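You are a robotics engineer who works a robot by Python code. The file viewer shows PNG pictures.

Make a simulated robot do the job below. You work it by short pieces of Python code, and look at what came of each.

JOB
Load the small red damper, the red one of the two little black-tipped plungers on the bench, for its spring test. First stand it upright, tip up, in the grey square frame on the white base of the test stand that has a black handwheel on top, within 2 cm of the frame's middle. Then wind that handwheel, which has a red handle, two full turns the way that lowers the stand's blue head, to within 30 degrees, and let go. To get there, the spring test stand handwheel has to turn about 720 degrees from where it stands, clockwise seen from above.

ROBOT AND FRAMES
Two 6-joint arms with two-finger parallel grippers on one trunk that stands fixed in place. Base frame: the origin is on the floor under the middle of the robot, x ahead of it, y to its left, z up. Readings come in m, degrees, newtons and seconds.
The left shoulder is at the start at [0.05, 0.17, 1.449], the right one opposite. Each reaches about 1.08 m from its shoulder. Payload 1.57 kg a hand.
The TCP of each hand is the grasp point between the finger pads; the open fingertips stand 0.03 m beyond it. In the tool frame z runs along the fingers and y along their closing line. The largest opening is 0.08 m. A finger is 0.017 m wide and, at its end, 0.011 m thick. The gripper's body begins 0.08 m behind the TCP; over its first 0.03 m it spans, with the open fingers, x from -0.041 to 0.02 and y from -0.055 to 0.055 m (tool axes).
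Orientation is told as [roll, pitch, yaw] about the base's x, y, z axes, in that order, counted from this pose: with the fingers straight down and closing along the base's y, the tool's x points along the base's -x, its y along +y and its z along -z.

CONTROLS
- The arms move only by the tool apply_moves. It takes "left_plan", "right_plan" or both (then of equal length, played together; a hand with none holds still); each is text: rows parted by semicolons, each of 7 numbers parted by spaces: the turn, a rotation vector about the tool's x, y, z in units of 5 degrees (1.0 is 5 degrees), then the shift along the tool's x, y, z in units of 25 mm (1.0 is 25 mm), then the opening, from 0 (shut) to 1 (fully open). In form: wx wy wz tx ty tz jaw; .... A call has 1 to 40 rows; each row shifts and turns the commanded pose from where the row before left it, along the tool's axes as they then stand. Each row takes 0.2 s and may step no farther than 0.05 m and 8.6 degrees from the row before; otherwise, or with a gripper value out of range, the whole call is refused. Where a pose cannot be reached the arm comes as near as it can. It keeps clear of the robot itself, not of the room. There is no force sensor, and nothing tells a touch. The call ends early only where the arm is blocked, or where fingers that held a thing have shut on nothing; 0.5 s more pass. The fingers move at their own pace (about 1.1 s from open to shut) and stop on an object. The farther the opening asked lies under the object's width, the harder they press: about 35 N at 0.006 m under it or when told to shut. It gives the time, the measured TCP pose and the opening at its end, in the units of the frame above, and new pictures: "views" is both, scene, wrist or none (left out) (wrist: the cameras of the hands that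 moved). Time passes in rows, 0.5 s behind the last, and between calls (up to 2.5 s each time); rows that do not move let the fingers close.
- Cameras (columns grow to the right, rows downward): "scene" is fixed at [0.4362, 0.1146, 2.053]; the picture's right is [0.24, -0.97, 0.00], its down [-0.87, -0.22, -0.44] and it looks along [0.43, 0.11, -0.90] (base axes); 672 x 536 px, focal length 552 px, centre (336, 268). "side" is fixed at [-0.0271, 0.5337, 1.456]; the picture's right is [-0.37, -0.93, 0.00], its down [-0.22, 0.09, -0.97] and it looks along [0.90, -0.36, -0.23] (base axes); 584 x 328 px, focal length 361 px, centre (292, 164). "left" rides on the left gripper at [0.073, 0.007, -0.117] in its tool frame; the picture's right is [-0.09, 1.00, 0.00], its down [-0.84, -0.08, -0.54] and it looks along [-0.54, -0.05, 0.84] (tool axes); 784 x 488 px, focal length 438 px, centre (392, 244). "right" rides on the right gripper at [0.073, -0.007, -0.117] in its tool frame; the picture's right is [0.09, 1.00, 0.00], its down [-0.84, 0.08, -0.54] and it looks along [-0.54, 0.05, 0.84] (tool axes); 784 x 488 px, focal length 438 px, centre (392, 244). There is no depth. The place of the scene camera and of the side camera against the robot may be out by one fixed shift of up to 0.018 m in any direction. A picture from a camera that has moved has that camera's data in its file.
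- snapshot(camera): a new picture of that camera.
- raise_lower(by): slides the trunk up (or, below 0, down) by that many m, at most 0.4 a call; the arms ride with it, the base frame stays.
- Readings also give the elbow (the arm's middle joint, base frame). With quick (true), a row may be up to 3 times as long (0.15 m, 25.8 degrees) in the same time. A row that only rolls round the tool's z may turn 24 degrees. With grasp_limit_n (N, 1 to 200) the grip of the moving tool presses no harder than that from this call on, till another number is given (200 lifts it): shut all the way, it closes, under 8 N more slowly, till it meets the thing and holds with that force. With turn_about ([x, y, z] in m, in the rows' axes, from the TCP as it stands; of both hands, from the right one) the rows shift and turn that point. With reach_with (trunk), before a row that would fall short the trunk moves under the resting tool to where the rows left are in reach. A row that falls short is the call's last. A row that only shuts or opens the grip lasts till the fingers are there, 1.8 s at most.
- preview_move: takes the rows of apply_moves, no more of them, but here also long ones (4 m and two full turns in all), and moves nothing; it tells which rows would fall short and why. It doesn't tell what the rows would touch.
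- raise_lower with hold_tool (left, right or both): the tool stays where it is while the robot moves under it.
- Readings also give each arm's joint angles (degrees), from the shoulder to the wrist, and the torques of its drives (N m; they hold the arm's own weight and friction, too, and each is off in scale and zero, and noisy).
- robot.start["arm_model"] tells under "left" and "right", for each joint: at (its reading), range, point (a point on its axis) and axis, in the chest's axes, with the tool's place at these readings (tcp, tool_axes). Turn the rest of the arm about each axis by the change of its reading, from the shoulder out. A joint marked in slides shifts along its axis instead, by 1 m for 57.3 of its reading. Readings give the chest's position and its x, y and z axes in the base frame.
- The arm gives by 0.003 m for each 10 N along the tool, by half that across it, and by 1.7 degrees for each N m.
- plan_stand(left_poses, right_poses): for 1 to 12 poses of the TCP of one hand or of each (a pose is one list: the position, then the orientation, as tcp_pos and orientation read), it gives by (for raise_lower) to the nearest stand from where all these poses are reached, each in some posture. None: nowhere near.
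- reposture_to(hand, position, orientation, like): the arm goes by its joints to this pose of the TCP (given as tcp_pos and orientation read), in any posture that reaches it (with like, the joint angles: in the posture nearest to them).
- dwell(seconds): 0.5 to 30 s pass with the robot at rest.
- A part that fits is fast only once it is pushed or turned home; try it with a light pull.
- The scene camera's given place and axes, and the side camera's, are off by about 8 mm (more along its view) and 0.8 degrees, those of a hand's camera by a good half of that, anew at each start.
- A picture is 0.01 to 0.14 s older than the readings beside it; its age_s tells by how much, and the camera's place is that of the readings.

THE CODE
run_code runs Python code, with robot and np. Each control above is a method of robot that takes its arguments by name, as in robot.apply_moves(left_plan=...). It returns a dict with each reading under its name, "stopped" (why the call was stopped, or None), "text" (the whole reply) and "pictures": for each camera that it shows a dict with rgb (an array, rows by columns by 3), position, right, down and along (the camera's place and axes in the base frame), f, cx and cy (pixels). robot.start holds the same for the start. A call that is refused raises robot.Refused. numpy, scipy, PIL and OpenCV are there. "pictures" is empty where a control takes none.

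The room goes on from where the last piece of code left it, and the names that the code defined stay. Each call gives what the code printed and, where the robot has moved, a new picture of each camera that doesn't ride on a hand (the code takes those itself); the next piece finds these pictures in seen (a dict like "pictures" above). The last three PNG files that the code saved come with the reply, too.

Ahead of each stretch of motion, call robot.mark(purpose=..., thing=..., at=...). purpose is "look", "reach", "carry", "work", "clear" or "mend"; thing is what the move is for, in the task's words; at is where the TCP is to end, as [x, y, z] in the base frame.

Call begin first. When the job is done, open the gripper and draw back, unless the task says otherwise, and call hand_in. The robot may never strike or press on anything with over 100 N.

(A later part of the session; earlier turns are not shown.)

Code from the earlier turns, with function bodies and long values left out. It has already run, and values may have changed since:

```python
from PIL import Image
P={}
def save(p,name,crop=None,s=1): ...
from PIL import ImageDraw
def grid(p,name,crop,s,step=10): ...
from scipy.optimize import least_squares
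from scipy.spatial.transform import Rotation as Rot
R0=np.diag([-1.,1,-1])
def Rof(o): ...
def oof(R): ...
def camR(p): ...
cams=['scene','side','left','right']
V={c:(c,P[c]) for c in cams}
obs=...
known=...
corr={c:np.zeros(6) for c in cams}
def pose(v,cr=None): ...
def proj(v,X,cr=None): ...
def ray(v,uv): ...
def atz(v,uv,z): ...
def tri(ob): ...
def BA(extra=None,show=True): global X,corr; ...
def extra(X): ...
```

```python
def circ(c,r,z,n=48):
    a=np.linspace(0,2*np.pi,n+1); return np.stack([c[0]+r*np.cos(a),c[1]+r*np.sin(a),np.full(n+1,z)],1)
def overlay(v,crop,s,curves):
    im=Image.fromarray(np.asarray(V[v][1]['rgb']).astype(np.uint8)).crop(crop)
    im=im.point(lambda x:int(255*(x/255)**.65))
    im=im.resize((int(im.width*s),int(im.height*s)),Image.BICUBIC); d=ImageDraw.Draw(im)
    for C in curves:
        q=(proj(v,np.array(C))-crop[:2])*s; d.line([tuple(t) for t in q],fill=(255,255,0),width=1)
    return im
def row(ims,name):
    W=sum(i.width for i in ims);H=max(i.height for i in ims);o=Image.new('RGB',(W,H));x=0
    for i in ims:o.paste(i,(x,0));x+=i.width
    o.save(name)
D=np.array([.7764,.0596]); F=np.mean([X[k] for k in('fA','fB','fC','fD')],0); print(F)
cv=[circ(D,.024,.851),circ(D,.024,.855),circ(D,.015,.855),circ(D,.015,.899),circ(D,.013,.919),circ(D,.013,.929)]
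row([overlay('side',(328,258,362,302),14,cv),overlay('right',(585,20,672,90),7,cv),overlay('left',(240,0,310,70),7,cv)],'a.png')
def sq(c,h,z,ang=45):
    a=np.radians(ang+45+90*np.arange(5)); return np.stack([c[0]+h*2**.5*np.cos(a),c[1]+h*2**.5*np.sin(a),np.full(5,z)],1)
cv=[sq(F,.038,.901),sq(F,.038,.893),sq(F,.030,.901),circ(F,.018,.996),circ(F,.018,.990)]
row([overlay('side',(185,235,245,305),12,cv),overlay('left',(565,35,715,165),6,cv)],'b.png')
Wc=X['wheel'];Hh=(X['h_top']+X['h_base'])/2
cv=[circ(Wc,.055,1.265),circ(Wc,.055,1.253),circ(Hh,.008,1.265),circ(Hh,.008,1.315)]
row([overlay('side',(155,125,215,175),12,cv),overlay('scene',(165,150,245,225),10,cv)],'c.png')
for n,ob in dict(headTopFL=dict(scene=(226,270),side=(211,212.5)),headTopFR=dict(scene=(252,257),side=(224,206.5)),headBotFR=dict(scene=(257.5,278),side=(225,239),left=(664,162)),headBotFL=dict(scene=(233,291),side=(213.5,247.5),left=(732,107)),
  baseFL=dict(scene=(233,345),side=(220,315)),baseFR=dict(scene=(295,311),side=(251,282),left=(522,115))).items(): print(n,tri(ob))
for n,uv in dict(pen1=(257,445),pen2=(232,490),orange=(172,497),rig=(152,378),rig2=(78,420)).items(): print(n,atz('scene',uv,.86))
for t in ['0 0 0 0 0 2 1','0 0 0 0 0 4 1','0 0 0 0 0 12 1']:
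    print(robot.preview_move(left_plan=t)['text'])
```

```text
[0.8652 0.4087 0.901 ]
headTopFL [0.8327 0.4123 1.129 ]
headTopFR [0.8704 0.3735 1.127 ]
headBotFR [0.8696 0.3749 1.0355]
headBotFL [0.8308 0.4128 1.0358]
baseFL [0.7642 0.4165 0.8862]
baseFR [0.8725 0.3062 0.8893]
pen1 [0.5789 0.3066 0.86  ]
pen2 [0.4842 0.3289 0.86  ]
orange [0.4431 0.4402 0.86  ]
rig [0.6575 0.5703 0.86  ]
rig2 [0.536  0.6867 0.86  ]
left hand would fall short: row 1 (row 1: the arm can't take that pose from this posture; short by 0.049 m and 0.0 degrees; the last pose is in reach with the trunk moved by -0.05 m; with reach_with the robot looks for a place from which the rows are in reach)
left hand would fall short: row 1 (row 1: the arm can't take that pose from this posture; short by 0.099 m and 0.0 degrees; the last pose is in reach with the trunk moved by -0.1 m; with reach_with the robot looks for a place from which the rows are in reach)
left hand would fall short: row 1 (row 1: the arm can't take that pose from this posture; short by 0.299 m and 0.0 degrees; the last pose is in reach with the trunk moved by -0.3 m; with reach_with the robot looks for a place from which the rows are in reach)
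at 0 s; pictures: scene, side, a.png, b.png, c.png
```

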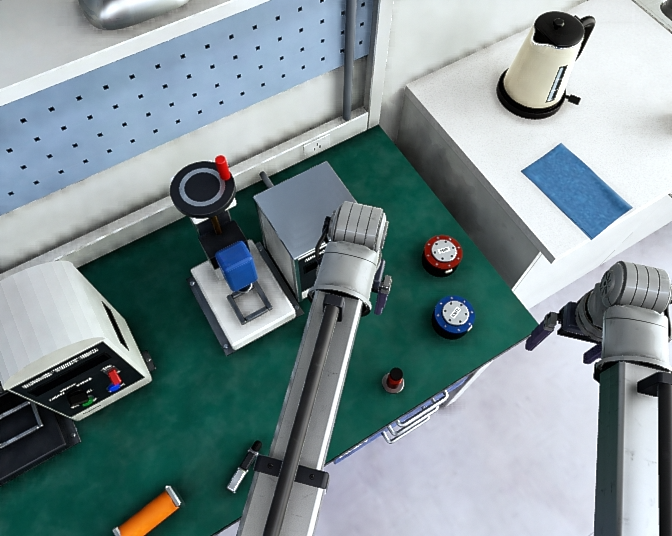

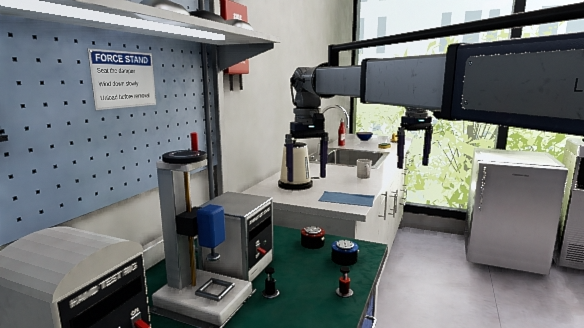

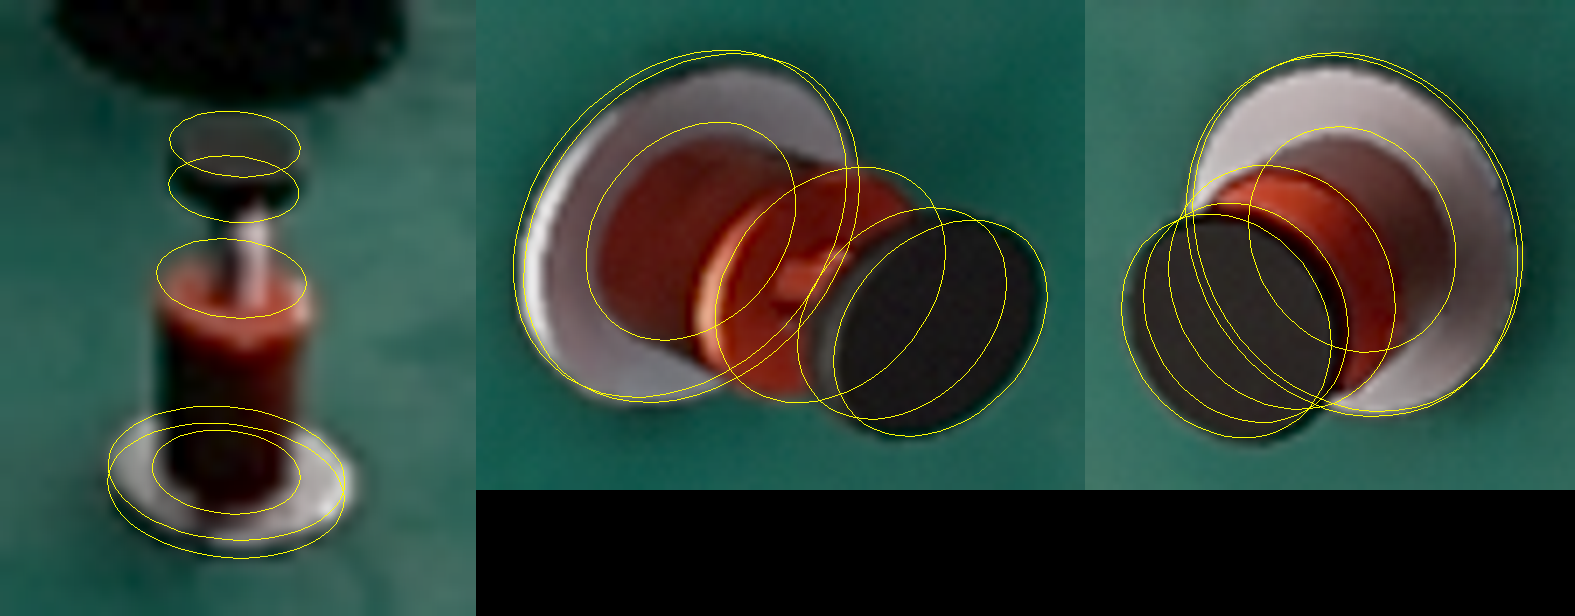

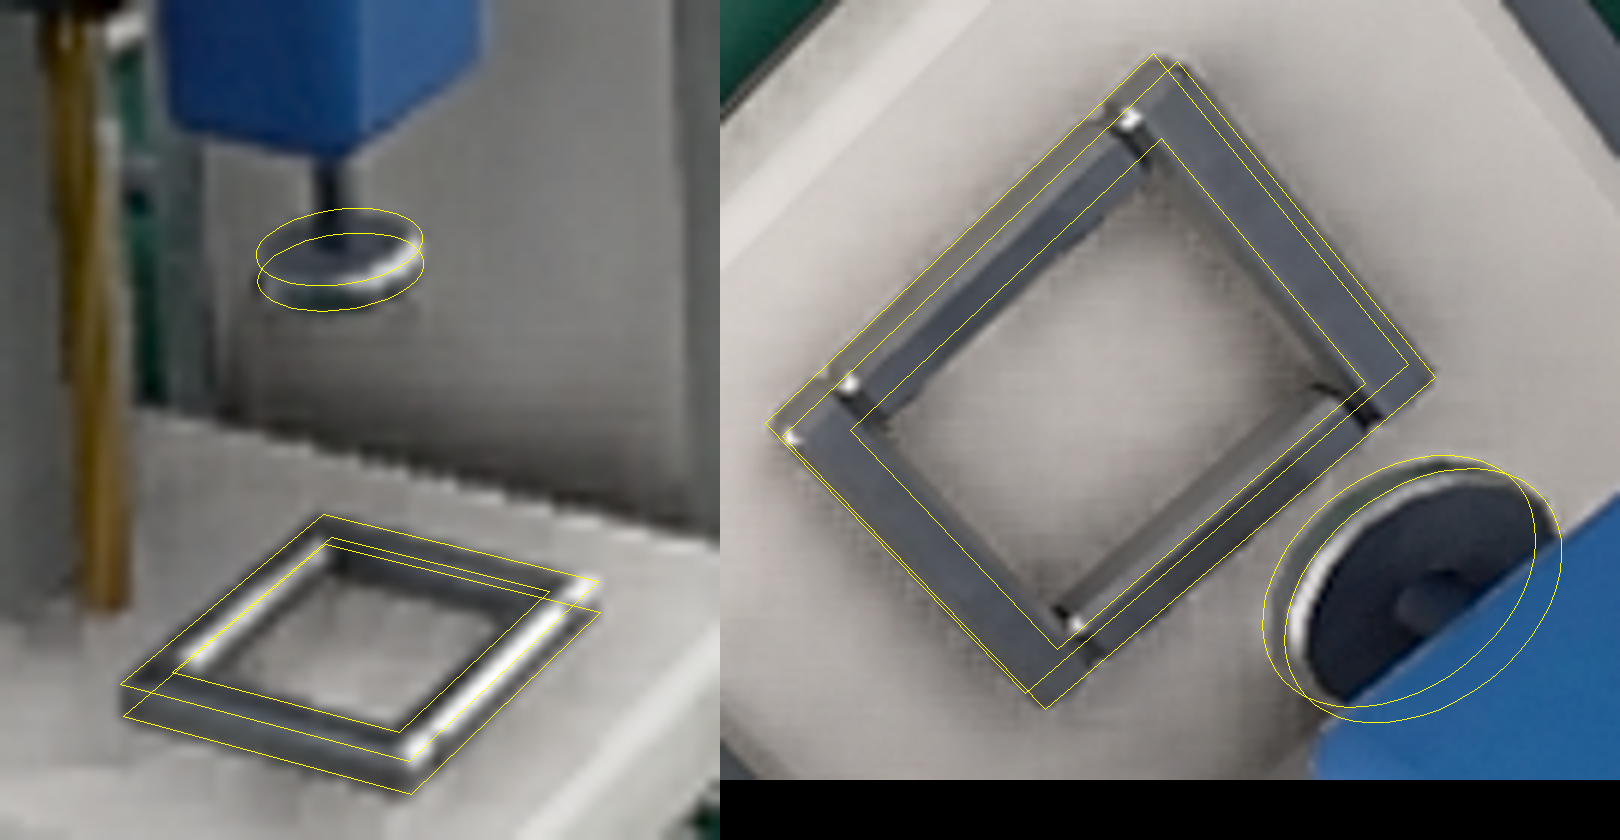

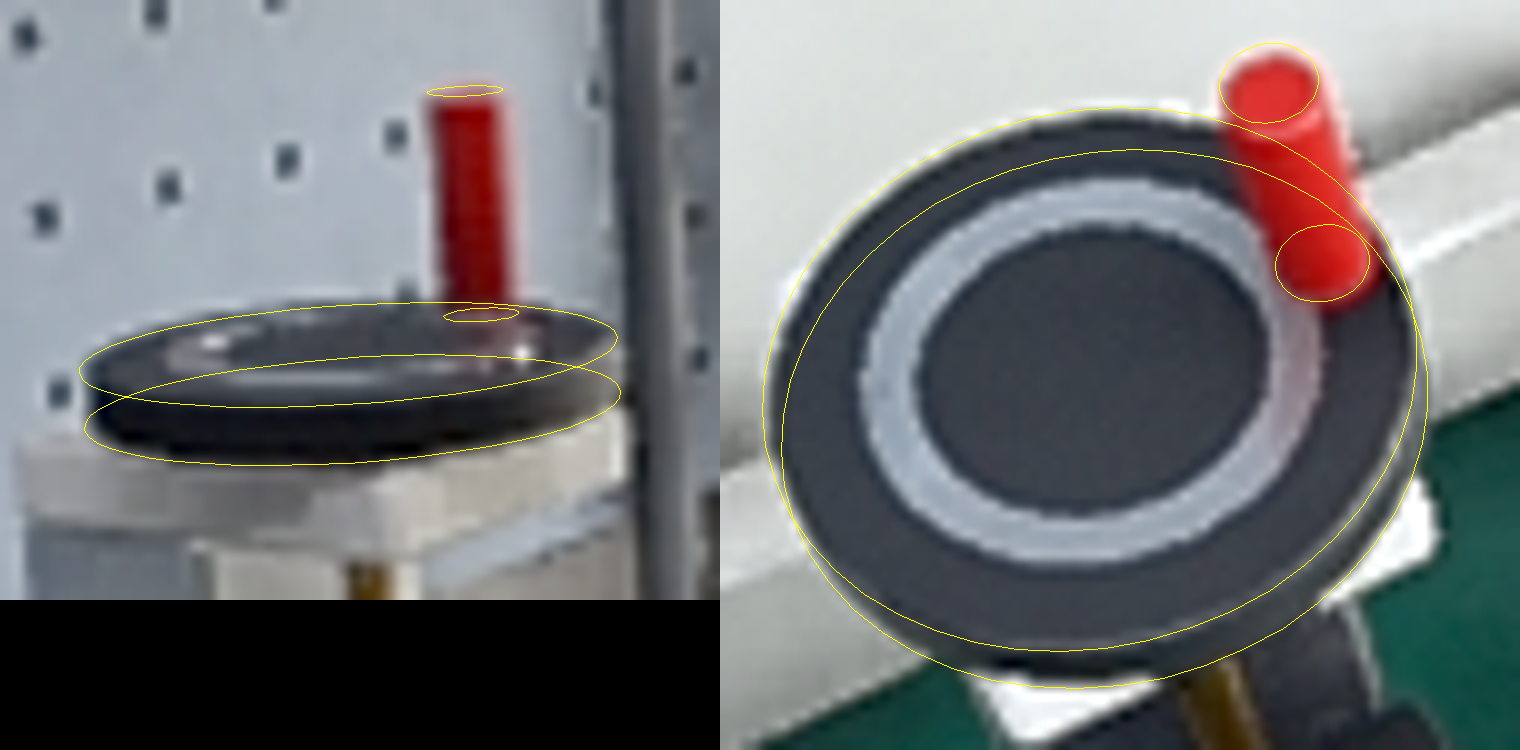

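```python
for t in ['0 0 0 0 0 0.2 1','0 0 0 0 0 0.4 1','0 0 0 0 0 0.8 1','0 0 0 0 0 0.4 1;0 0 0 0 0 0.4 1;0 0 0 0 0 0.4 1;0 0 0 0 0 0.4 1']:
    print(robot.preview_move(left_plan=t)['text'])
t='0 0 0 0 0 0.8 1'
r=robot.preview_move(left_plan=t,right_plan=t);print(r)
print(Rof([0,-55,0]))
print(robot.plan_stand(left_poses=[[.768,.06,.885,0,-55,0]]))
print(robot.plan_stand(left_poses=[[.857,.406,.926,0,-55,16]]))
print(robot.plan_stand(left_poses=[[.945,.43,1.30,0,-55,16]]))
save(P['side'],'a.png',s=2.5)
```

```text
left hand would fall short: row 1 (row 1: the arm can't take that pose from this posture; short by 0.005 m and 0.0 degrees; no clear posture reaches the last pose from here; with reach_with the robot looks for a place from which the rows are in reach)
left hand would fall short: row 1 (row 1: the arm can't take that pose from this posture; short by 0.01 m and 0.0 degrees; no clear posture reaches the last pose from here; with reach_with the robot looks for a place from which the rows are in reach)
left hand would fall short: row 1 (row 1: the arm can't take that pose from this posture; short by 0.02 m and 0.0 degrees; no clear posture reaches the last pose from here; with reach_with the robot looks for a place from which the rows are in reach)
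left hand would fall short: row 1, 2, 3, 4 (row 1: the arm can't take that pose from this posture; short by 0.01 m and 0.0 degrees; no clear posture reaches the last pose from here; with reach_with the robot looks for a place from which the rows are in reach)
{'stopped': None, 'text': "left hand would fall short: row 1 (row 1: the arm can't take that pose from this posture; short by 0.02 m and 0.0 degrees; no clear posture reaches the last pose from here; with reach_with the robot looks for a place from which the rows are in reach)\nright hand would fall short: row 1 (row 1: the arm can't take that pose from this posture; short by 0.02 m and 0.0 degrees; no clear posture reaches the last pose from here; with reach_with the robot looks for a place from which the rows are in reach)", 'left hand would fall short': "row 1 (row 1: the arm can't take that pose from this posture; short by 0.02 m and 0.0 degrees; no clear posture reaches the last pose from here; with reach_with the robot looks for a place from which the rows are in reach)", 'right hand would fall short': "row 1 (row 1: the arm can't take that pose from this posture; short by 0.02 m and 0.0 degrees; no clear posture reaches the last pose from here; with reach_with the robot looks for a place from which the rows are in reach)", 'pictures': {}}
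[[-0.5736  0.      0.8192]
 [ 0.      1.      0.    ]
 [-0.8192  0.     -0.5736]]
{'stopped': None, 'text': 'by: None', 'by': None, 'pictures': {}}
{'stopped': None, 'text': 'by: None', 'by': None, 'pictures': {}}
{'stopped': None, 'text': 'by: None', 'by': None, 'pictures': {}}
at 0 s; pictures: scene, side, a.png
```

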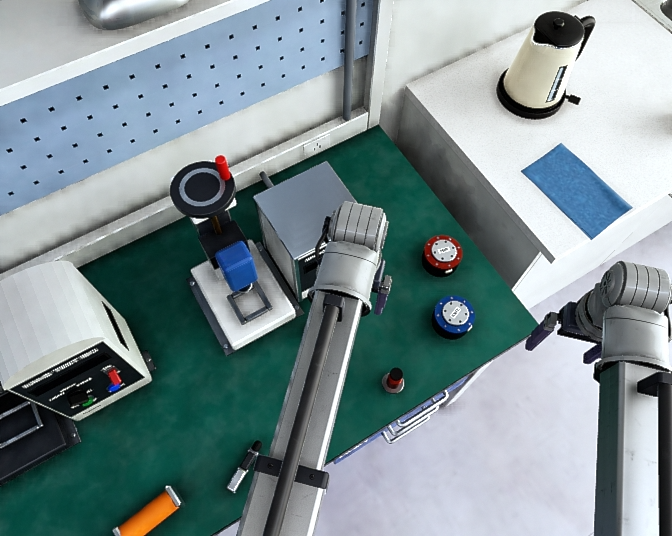

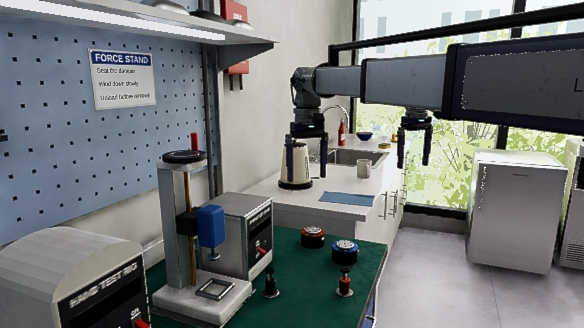

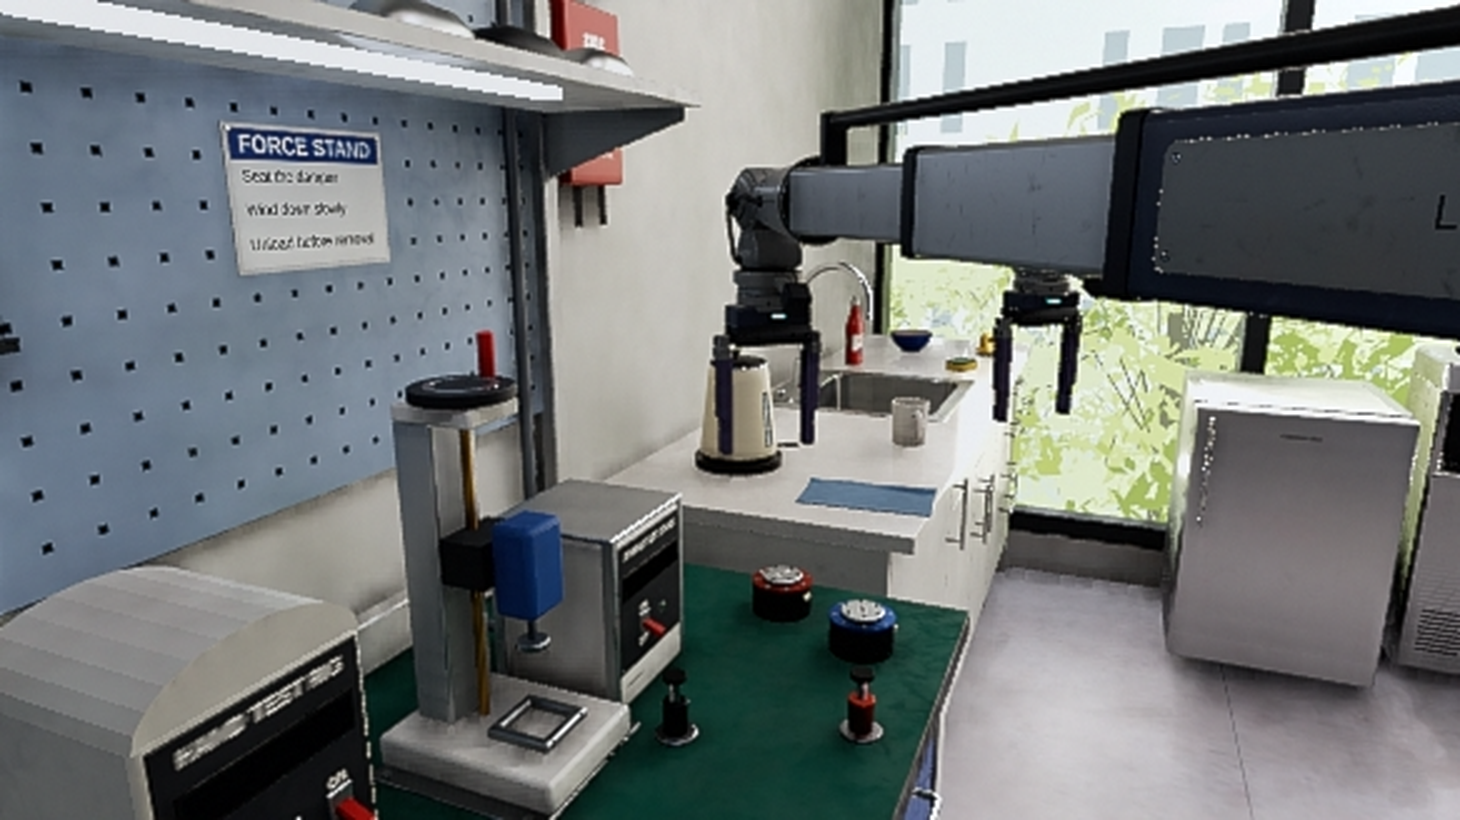

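```python
hc=tri(dict(scene=(448,395.5),right=(453.5,57)));print('handle corner',hc,proj('scene',hc),proj('right',hc),proj('side',hc))
e=[atz('right',(430,118.5),.85),atz('right',(579,0),.85),atz('scene',(410,409),.85),atz('scene',(215,534),.85),X['corner']]
for q in e: print(q,q[0]+q[1])
print('leg foot',atz('right',(382,67),0))
for z in (.9,.85,.8,.76): print(z,proj('right',[.802,-.116,z]))
sh=tri(dict(side=(278,41.5),scene=(240,0)))
for uv in [(0,104),(120,60),(270,3)]:
    print([atz('scene',uv,z) for z in (1.55,1.6)])
for uv in [(278,41.5),(150,12)]:
    print([atz('side',uv,z) for z in (1.55,1.58,1.6)])
```

```text
handle corner [ 0.8193 -0.0847  0.7009] [448.0507 395.7573] [453.6114  57.4689] [375.565  317.5356]
[ 0.8629 -0.1222  0.85  ] 0.7407289607474252
[0.7329 0.0081 0.85  ] 0.741031042998754
[0.7305 0.0123 0.85  ] 0.742859505889741
[0.4006 0.3372 0.85  ] 0.7377506125208421
[ 0.9852 -0.2442  0.8525] 0.7409346644406896
leg foot [ 0.9699 -0.1849  0.    ]
0.9 [448.9694  71.4424]
0.85 [443.7993  61.8644]
0.8 [439.4925  53.8857]
0.76 [436.5324  48.402 ]
[array([0.7974, 0.6004, 1.55  ]), array([0.7626, 0.5515, 1.6   ])]
[array([0.8966, 0.4939, 1.55  ]), array([0.8519, 0.4558, 1.6   ])]
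[array([1.0389, 0.3462, 1.55  ]), array([0.9798, 0.3229, 1.6   ])]
[array([0.9467, 0.1871, 1.55  ]), array([1.2353, 0.0831, 1.58  ]), array([1.4277, 0.0138, 1.6   ])]
[array([0.5941, 0.5189, 1.55  ]), array([0.7782, 0.5133, 1.58  ]), array([0.901 , 0.5095, 1.6   ])]
at 0 s; pictures: none, as the robot has not moved
```

```python
S=np.array([.0498,.1694]); Lw=.22
st=robot.start
def cur(r=None):
    r=r or st; return np.array(r['left_tcp_pos']),Rof(r['left_orientation'])
def rows(p,R,poses):
    out=[]
    for q,Q,j in poses:
        w=Rot.from_matrix(R.T@Q).as_rotvec(degrees=True)/5; t=R.T@(q-p)/.025
        out.append(' '.join('%.5f'%v for v in [*w,*t,j])); p,R=q,Q
    return ';'.join(out)
def ease(n):
    u=np.arange(1,n+1)/n; return .5-.5*np.cos(np.pi*u)
def show(r):
    for k in ['stopped','time_s','left_tcp_pos','left_orientation','left_grip_width','left_joint angles','left_joint torques','right_tcp_pos','chest position','trunk travel left (down, up)']: print(k,r.get(k))
def yawto(xy): d=np.array(xy[:2])-S; return np.degrees(np.arctan2(d[1],d[0]))
D=np.array([.7770,.0594]); dG=.014; TH=55
p0,Rc=cur(); w0=p0-Lw*Rc[:,2]
yg=yawto(D); Rg=Rof([0,-TH,yg]); pg=np.r_[D,.884]-dG*Rg[:,2]
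poses=[]
for u in ease(11):
    R=Rof([0,.1*(1-u)-TH*u,yg*u]); q=p0+(pg-p0)*u; q[2]=w0[2]+Lw*R[2,2]; poses.append((q,R,1))
plan=rows(p0,Rc,poses); print(pg,yg,poses[-1][0])
print(robot.preview_move(left_plan=plan)['text'])
```

```text
[0.7657 0.0611 0.892 ] -8.601643773540161 [0.7657 0.0611 1.3205]
every row is in reach
at 0 s; pictures: scene, side
```

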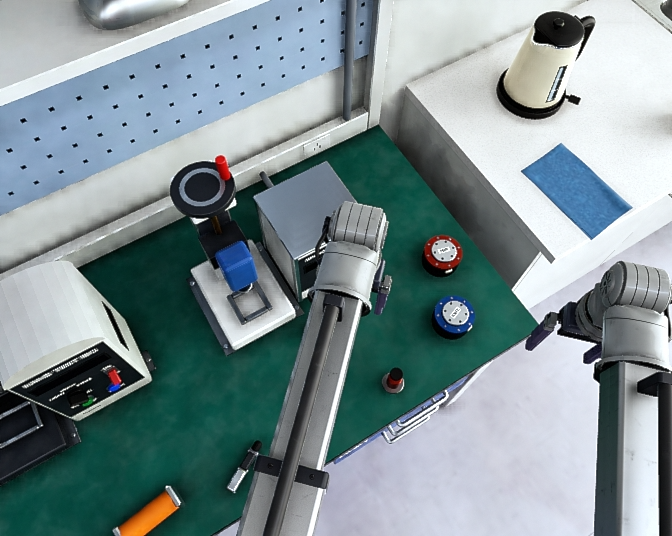

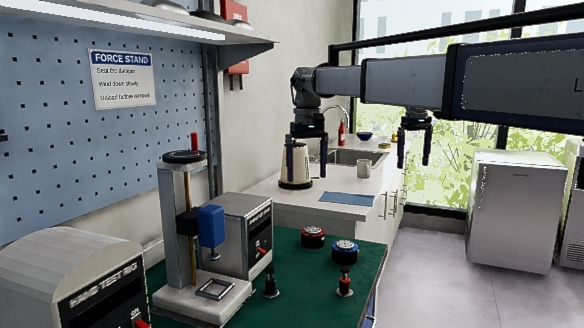

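```python
robot.mark(purpose='reach',thing='small red damper',at=pg.tolist())
st=robot.apply_moves(left_plan=plan); show(st)
def snap(c,name):
    p=robot.snapshot(camera=c)['pictures'][c]; V[name]=(c,p); return p
p=snap('left','L1'); grid(p,'a.png',(0,0,784,488),2,40)
```

```text
stopped None
time_s 3.1
left_tcp_pos [0.7649, 0.0602, 1.3214]
left_orientation [0.0, -55.2, -8.7]
left_grip_width 0.08
left_joint angles [-8.6, 0.0, 4.1, 4.1, 0.3, -34.8, -0.3]
left_joint torques [0.13, -0.01, 0.22, 0.47, 0.0, 0.76, 0.0]
right_tcp_pos [0.7932, -0.1713, 1.228]
chest position [0.0007, -0.0008, 1.4485]
trunk travel left (down, up) [-0.954, 0.016]
at 3 s; pictures: scene, side, a.png
```

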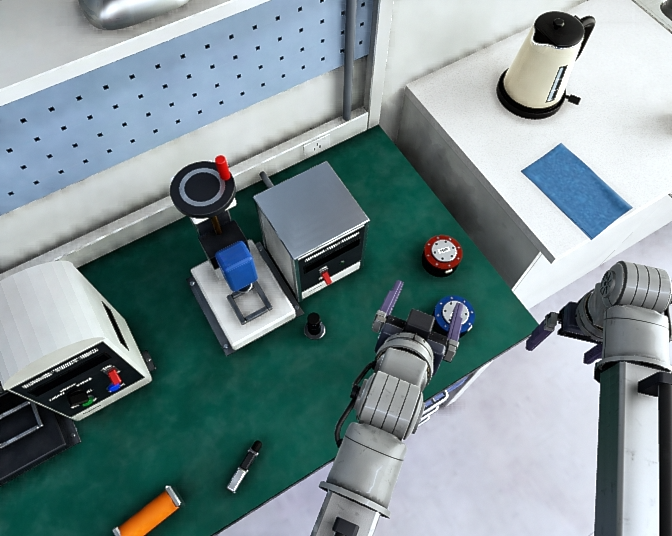

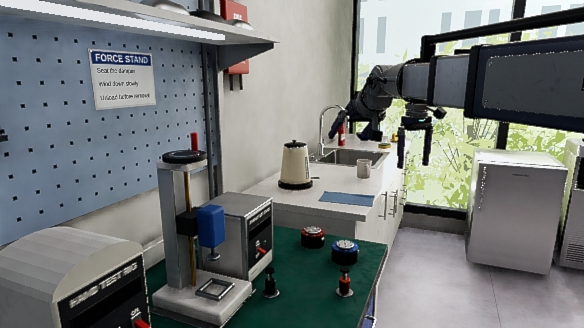

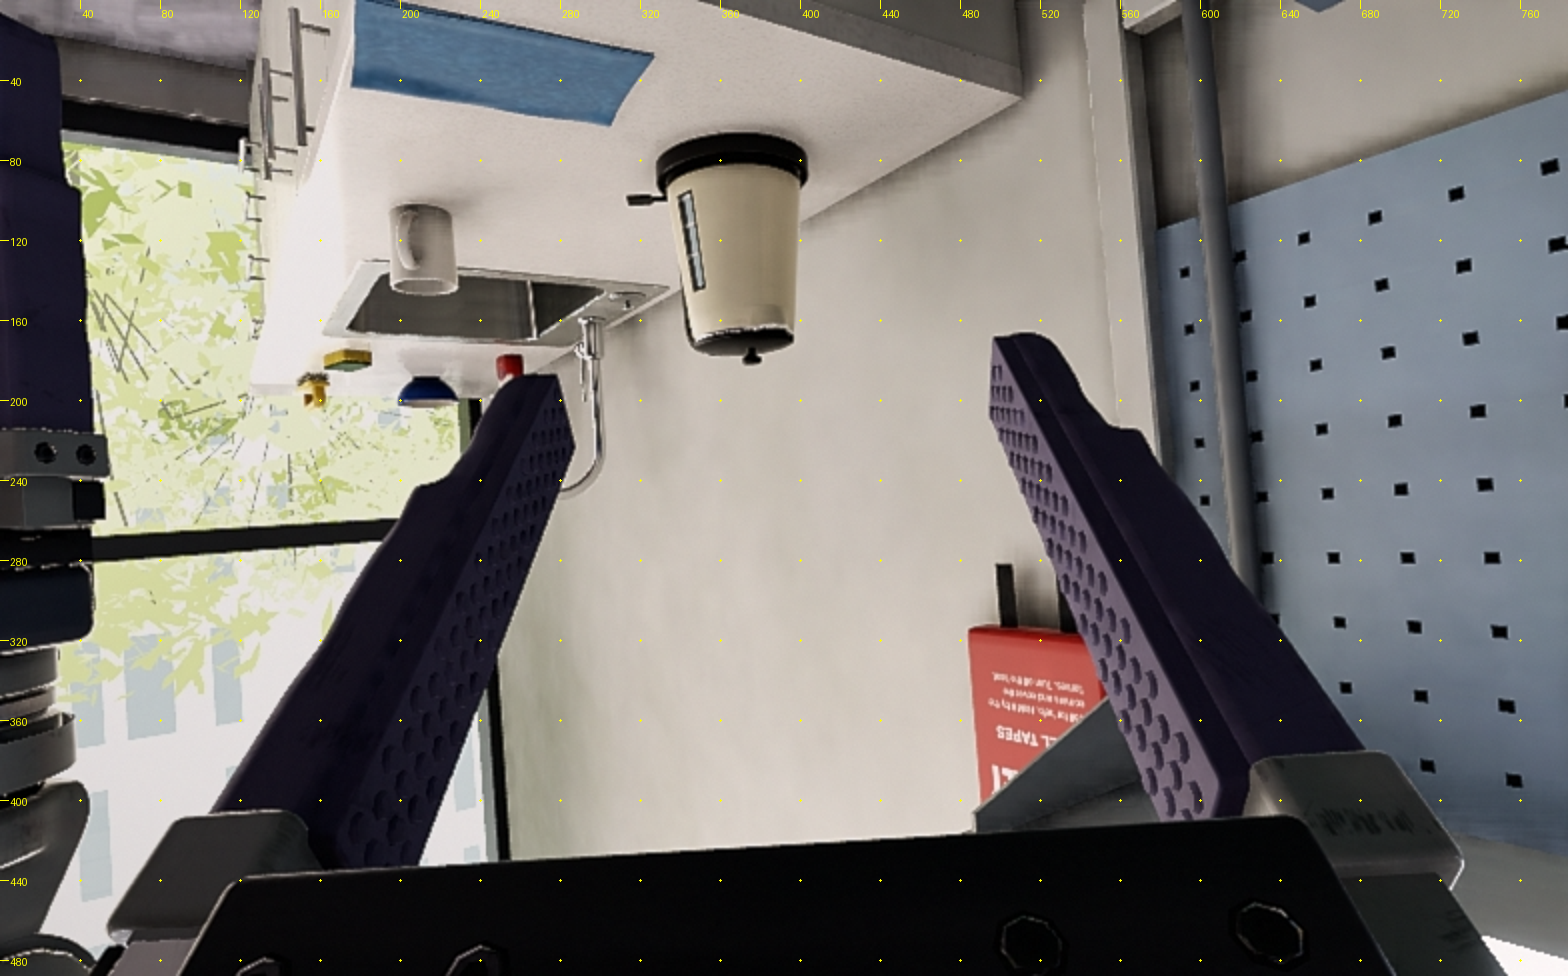

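```python
snap('side','D1');snap('scene','S1');snap('right','R1')
o,Rm,_=pose('L1');print(o)
p,R=cur()
def box(p,R,lo,hi):
    c=np.array([[x,y,z] for x in(lo[0],hi[0]) for y in(lo[1],hi[1]) for z in(lo[2],hi[2])])
    return p+c[[0,1,3,2,0,4,5,1,5,7,3,7,6,2,6,4]]@R.T
def hand(p,R,w): return [box(p,R,(-.0085,w/2,-.08),(.0085,w/2+.011,.03)),box(p,R,(-.0085,-w/2,-.08),(.0085,-w/2-.011,.03)),box(p,R,(-.041,-.055,-.11),(.02,.055,-.08))]
cv=hand(p,R,.08)+[circ(o,.02,o[2]-d) for d in(0,.02,.04)]
row([overlay('D1',(320,55,420,165),8,cv),overlay('S1',(360,270,480,400),6,cv)],'a.png')
```

```text
[0.6295 0.0922 1.3312]
at 3 s; pictures: a.png
```

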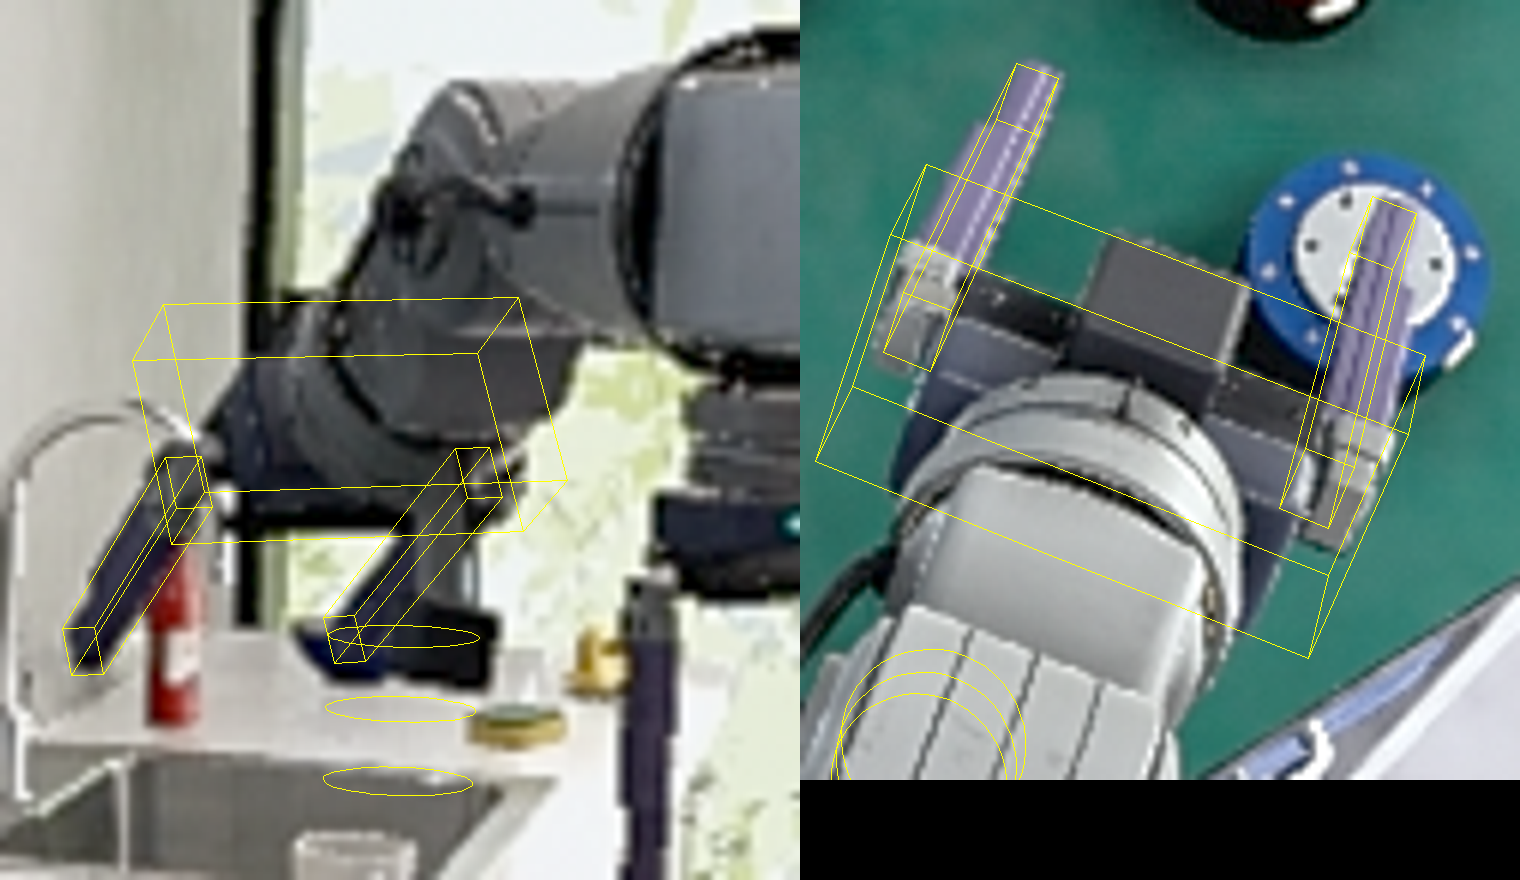

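```python
st=robot.raise_lower(by=-0.385); show(st)
snap('left','L2');snap('side','D2');snap('scene','S2')
def damper(c,z): return [circ(c,.023,z),circ(c,.023,z+.004),circ(c,.0145,z+.004),circ(c,.0145,z+.044),circ(c,.013,z+.070),circ(c,.013,z+.078)]
p,R=cur()
overlay('L2',(0,0,784,488),2,damper(D,.85)+damper(X['blk_base'],.85)+hand(p,R,.08)[:2]).save('a.png')
```

```text
stopped None
time_s 7.9
left_tcp_pos [0.7641, 0.0611, 0.9376]
left_orientation [0.3, -55.3, -9.0]
left_grip_width 0.08
left_joint angles [-8.7, 0.0, 4.0, 4.0, -0.1, -34.7, -0.1]
left_joint torques [-0.34, -0.02, 0.35, 0.49, -0.03, 0.82, 0.01]
right_tcp_pos [0.793, -0.1694, 0.8416]
chest position [0.0014, 0.0007, 1.0631]
trunk travel left (down, up) [-0.569, 0.401]
at 8 s; pictures: scene, side, a.png
```

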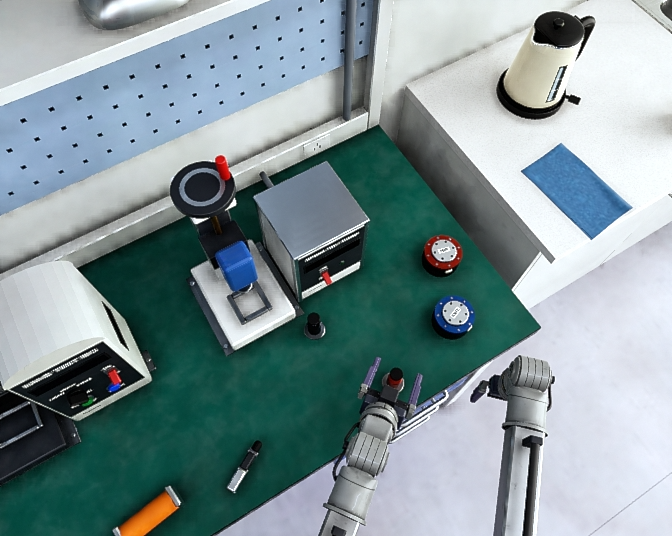

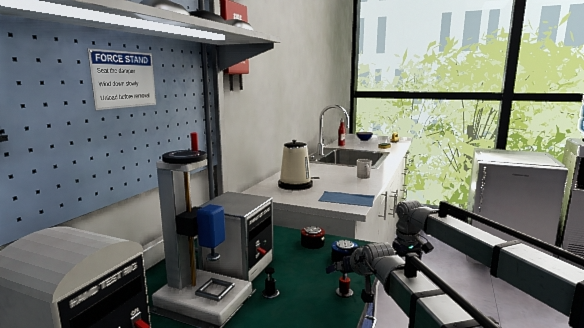

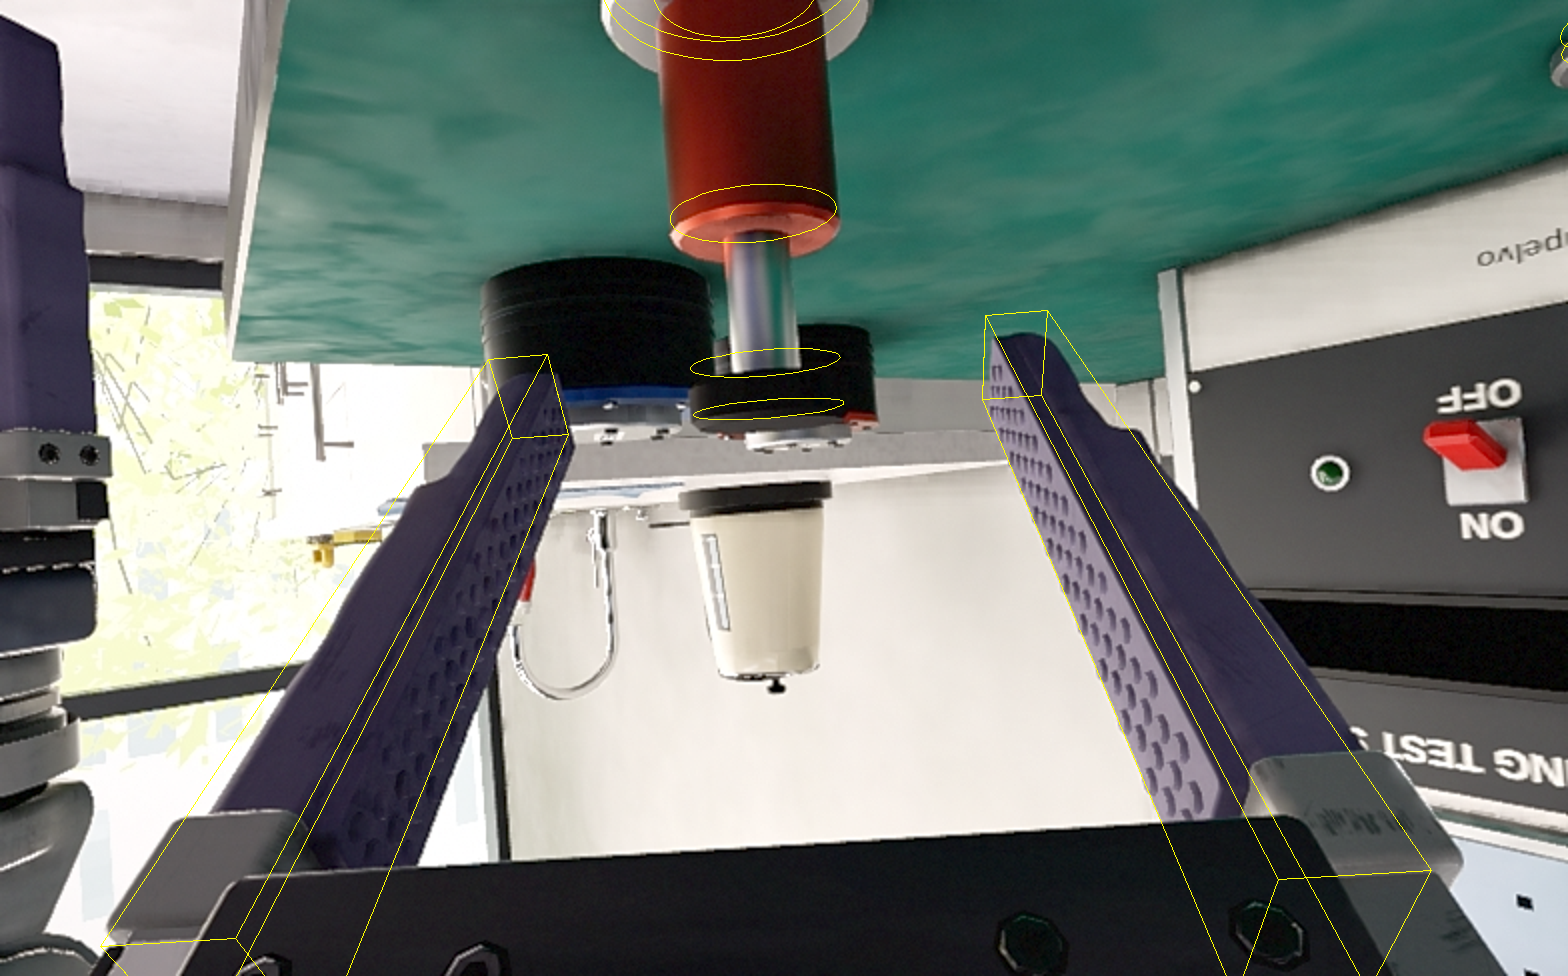

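```python
st=robot.raise_lower(by=-0.045); show(st)
snap('left','L3');snap('side','D3');snap('scene','S3');snap('right','R3')
p,R=cur(); st3=st
overlay('L3',(0,0,784,488),2,damper(D,.85)+hand(p,R,.08)[:2]).save('a.png')
cv=damper(D,.85)+hand(p,R,.08)[:2]
row([overlay('D3',(315,255,385,315),11,cv),overlay('S3',(350,350,435,425),9,cv)],'b.png')
```

```text
stopped None
time_s 8.9
left_tcp_pos [0.7641, 0.0612, 0.8914]
left_orientation [0.3, -55.4, -9.0]
left_grip_width 0.08
left_joint angles [-8.7, 0.0, 4.0, 4.0, -0.1, -34.6, -0.1]
left_joint torques [0.16, 0.01, -0.11, 0.06, 0.02, 0.89, -0.01]
right_tcp_pos [0.7934, -0.1695, 0.7959]
chest position [0.0018, -0.001, 1.017]
trunk travel left (down, up) [-0.524, 0.446]
at 9 s; pictures: scene, side, a.png, b.png
```

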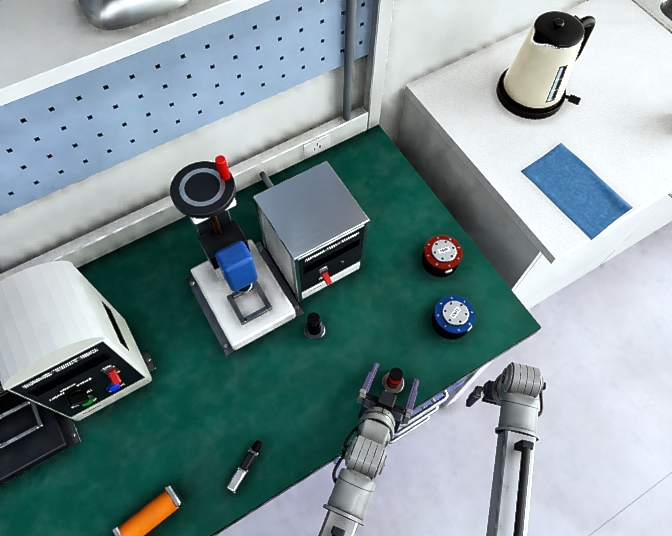

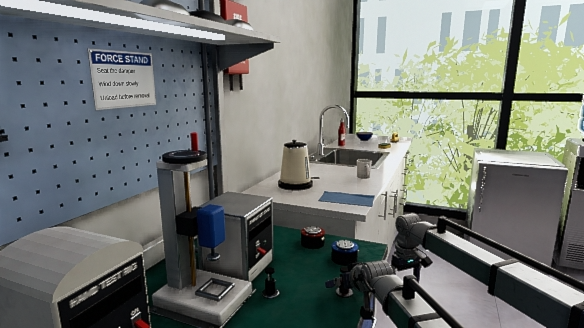

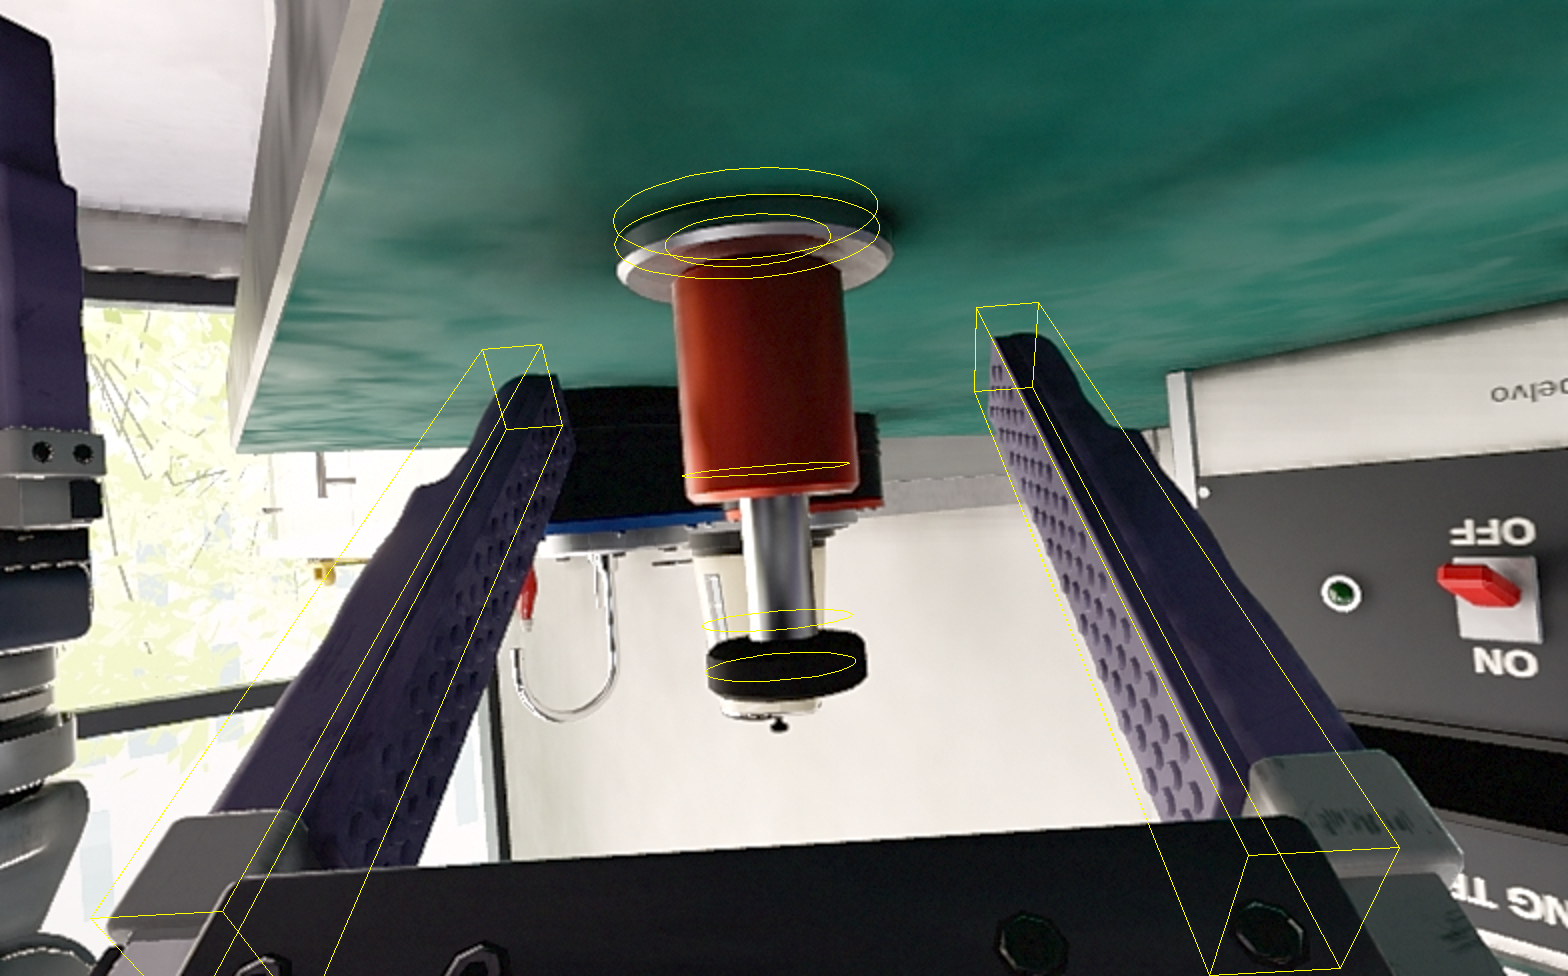

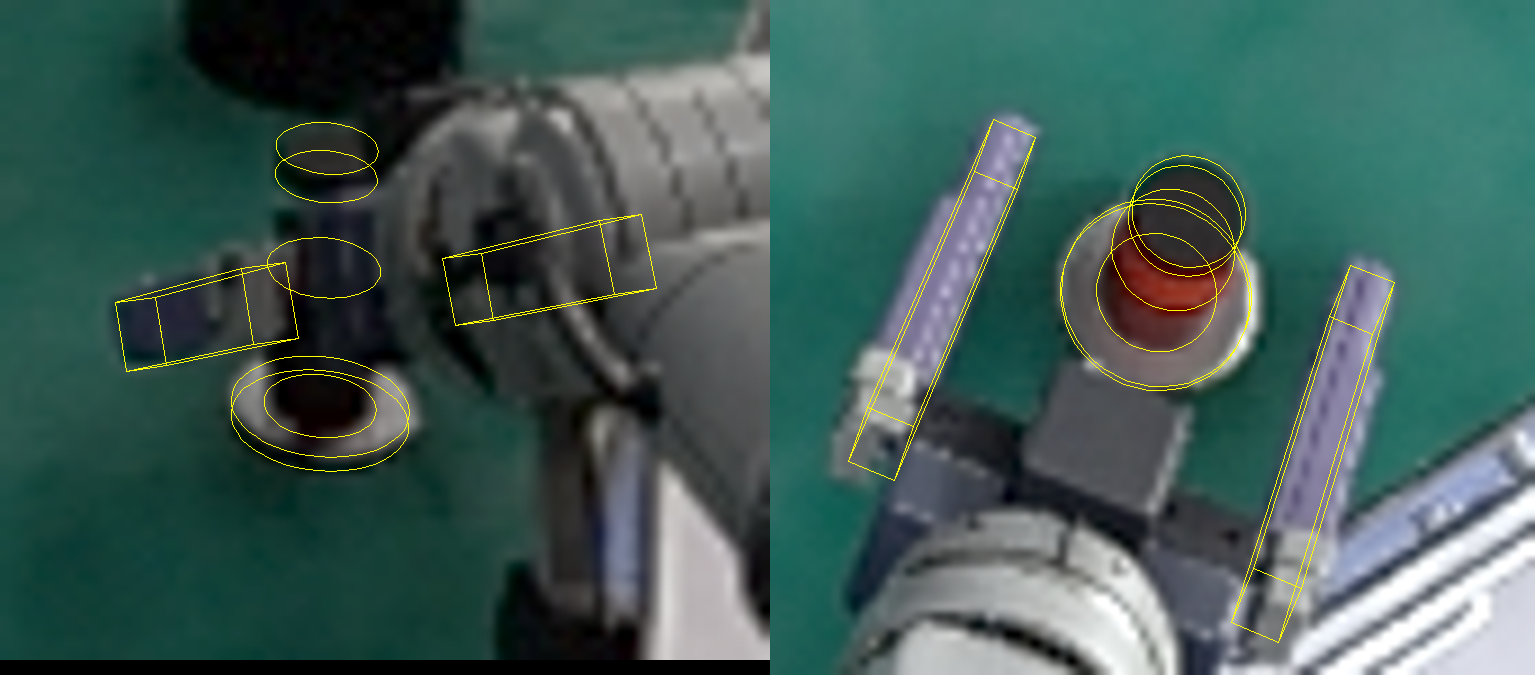

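```python
st=robot.apply_moves(left_plan='0 0 0 0 0 0 0',grasp_limit_n=25); show(st)
snap('left','L4');snap('side','D4');snap('scene','S4');snap('right','R4'); st4=st
grid(V['L4'][1],'a.png',(260,80,520,380),4,20)
```

```text
stopped None
time_s 10.8
left_tcp_pos [0.7641, 0.0608, 0.8917]
left_orientation [0.3, -55.2, -9.1]
left_grip_width 0.029
left_joint angles [-8.7, 0.0, 4.1, 4.1, 0.0, -34.7, -0.1]
left_joint torques [1.11, -0.03, 0.07, 0.11, -0.13, 0.79, -0.04]
right_tcp_pos [0.793, -0.1709, 0.7975]
chest position [0.0004, 0.0008, 1.0179]
trunk travel left (down, up) [-0.524, 0.446]
at 11 s; pictures: scene, side, a.png
```

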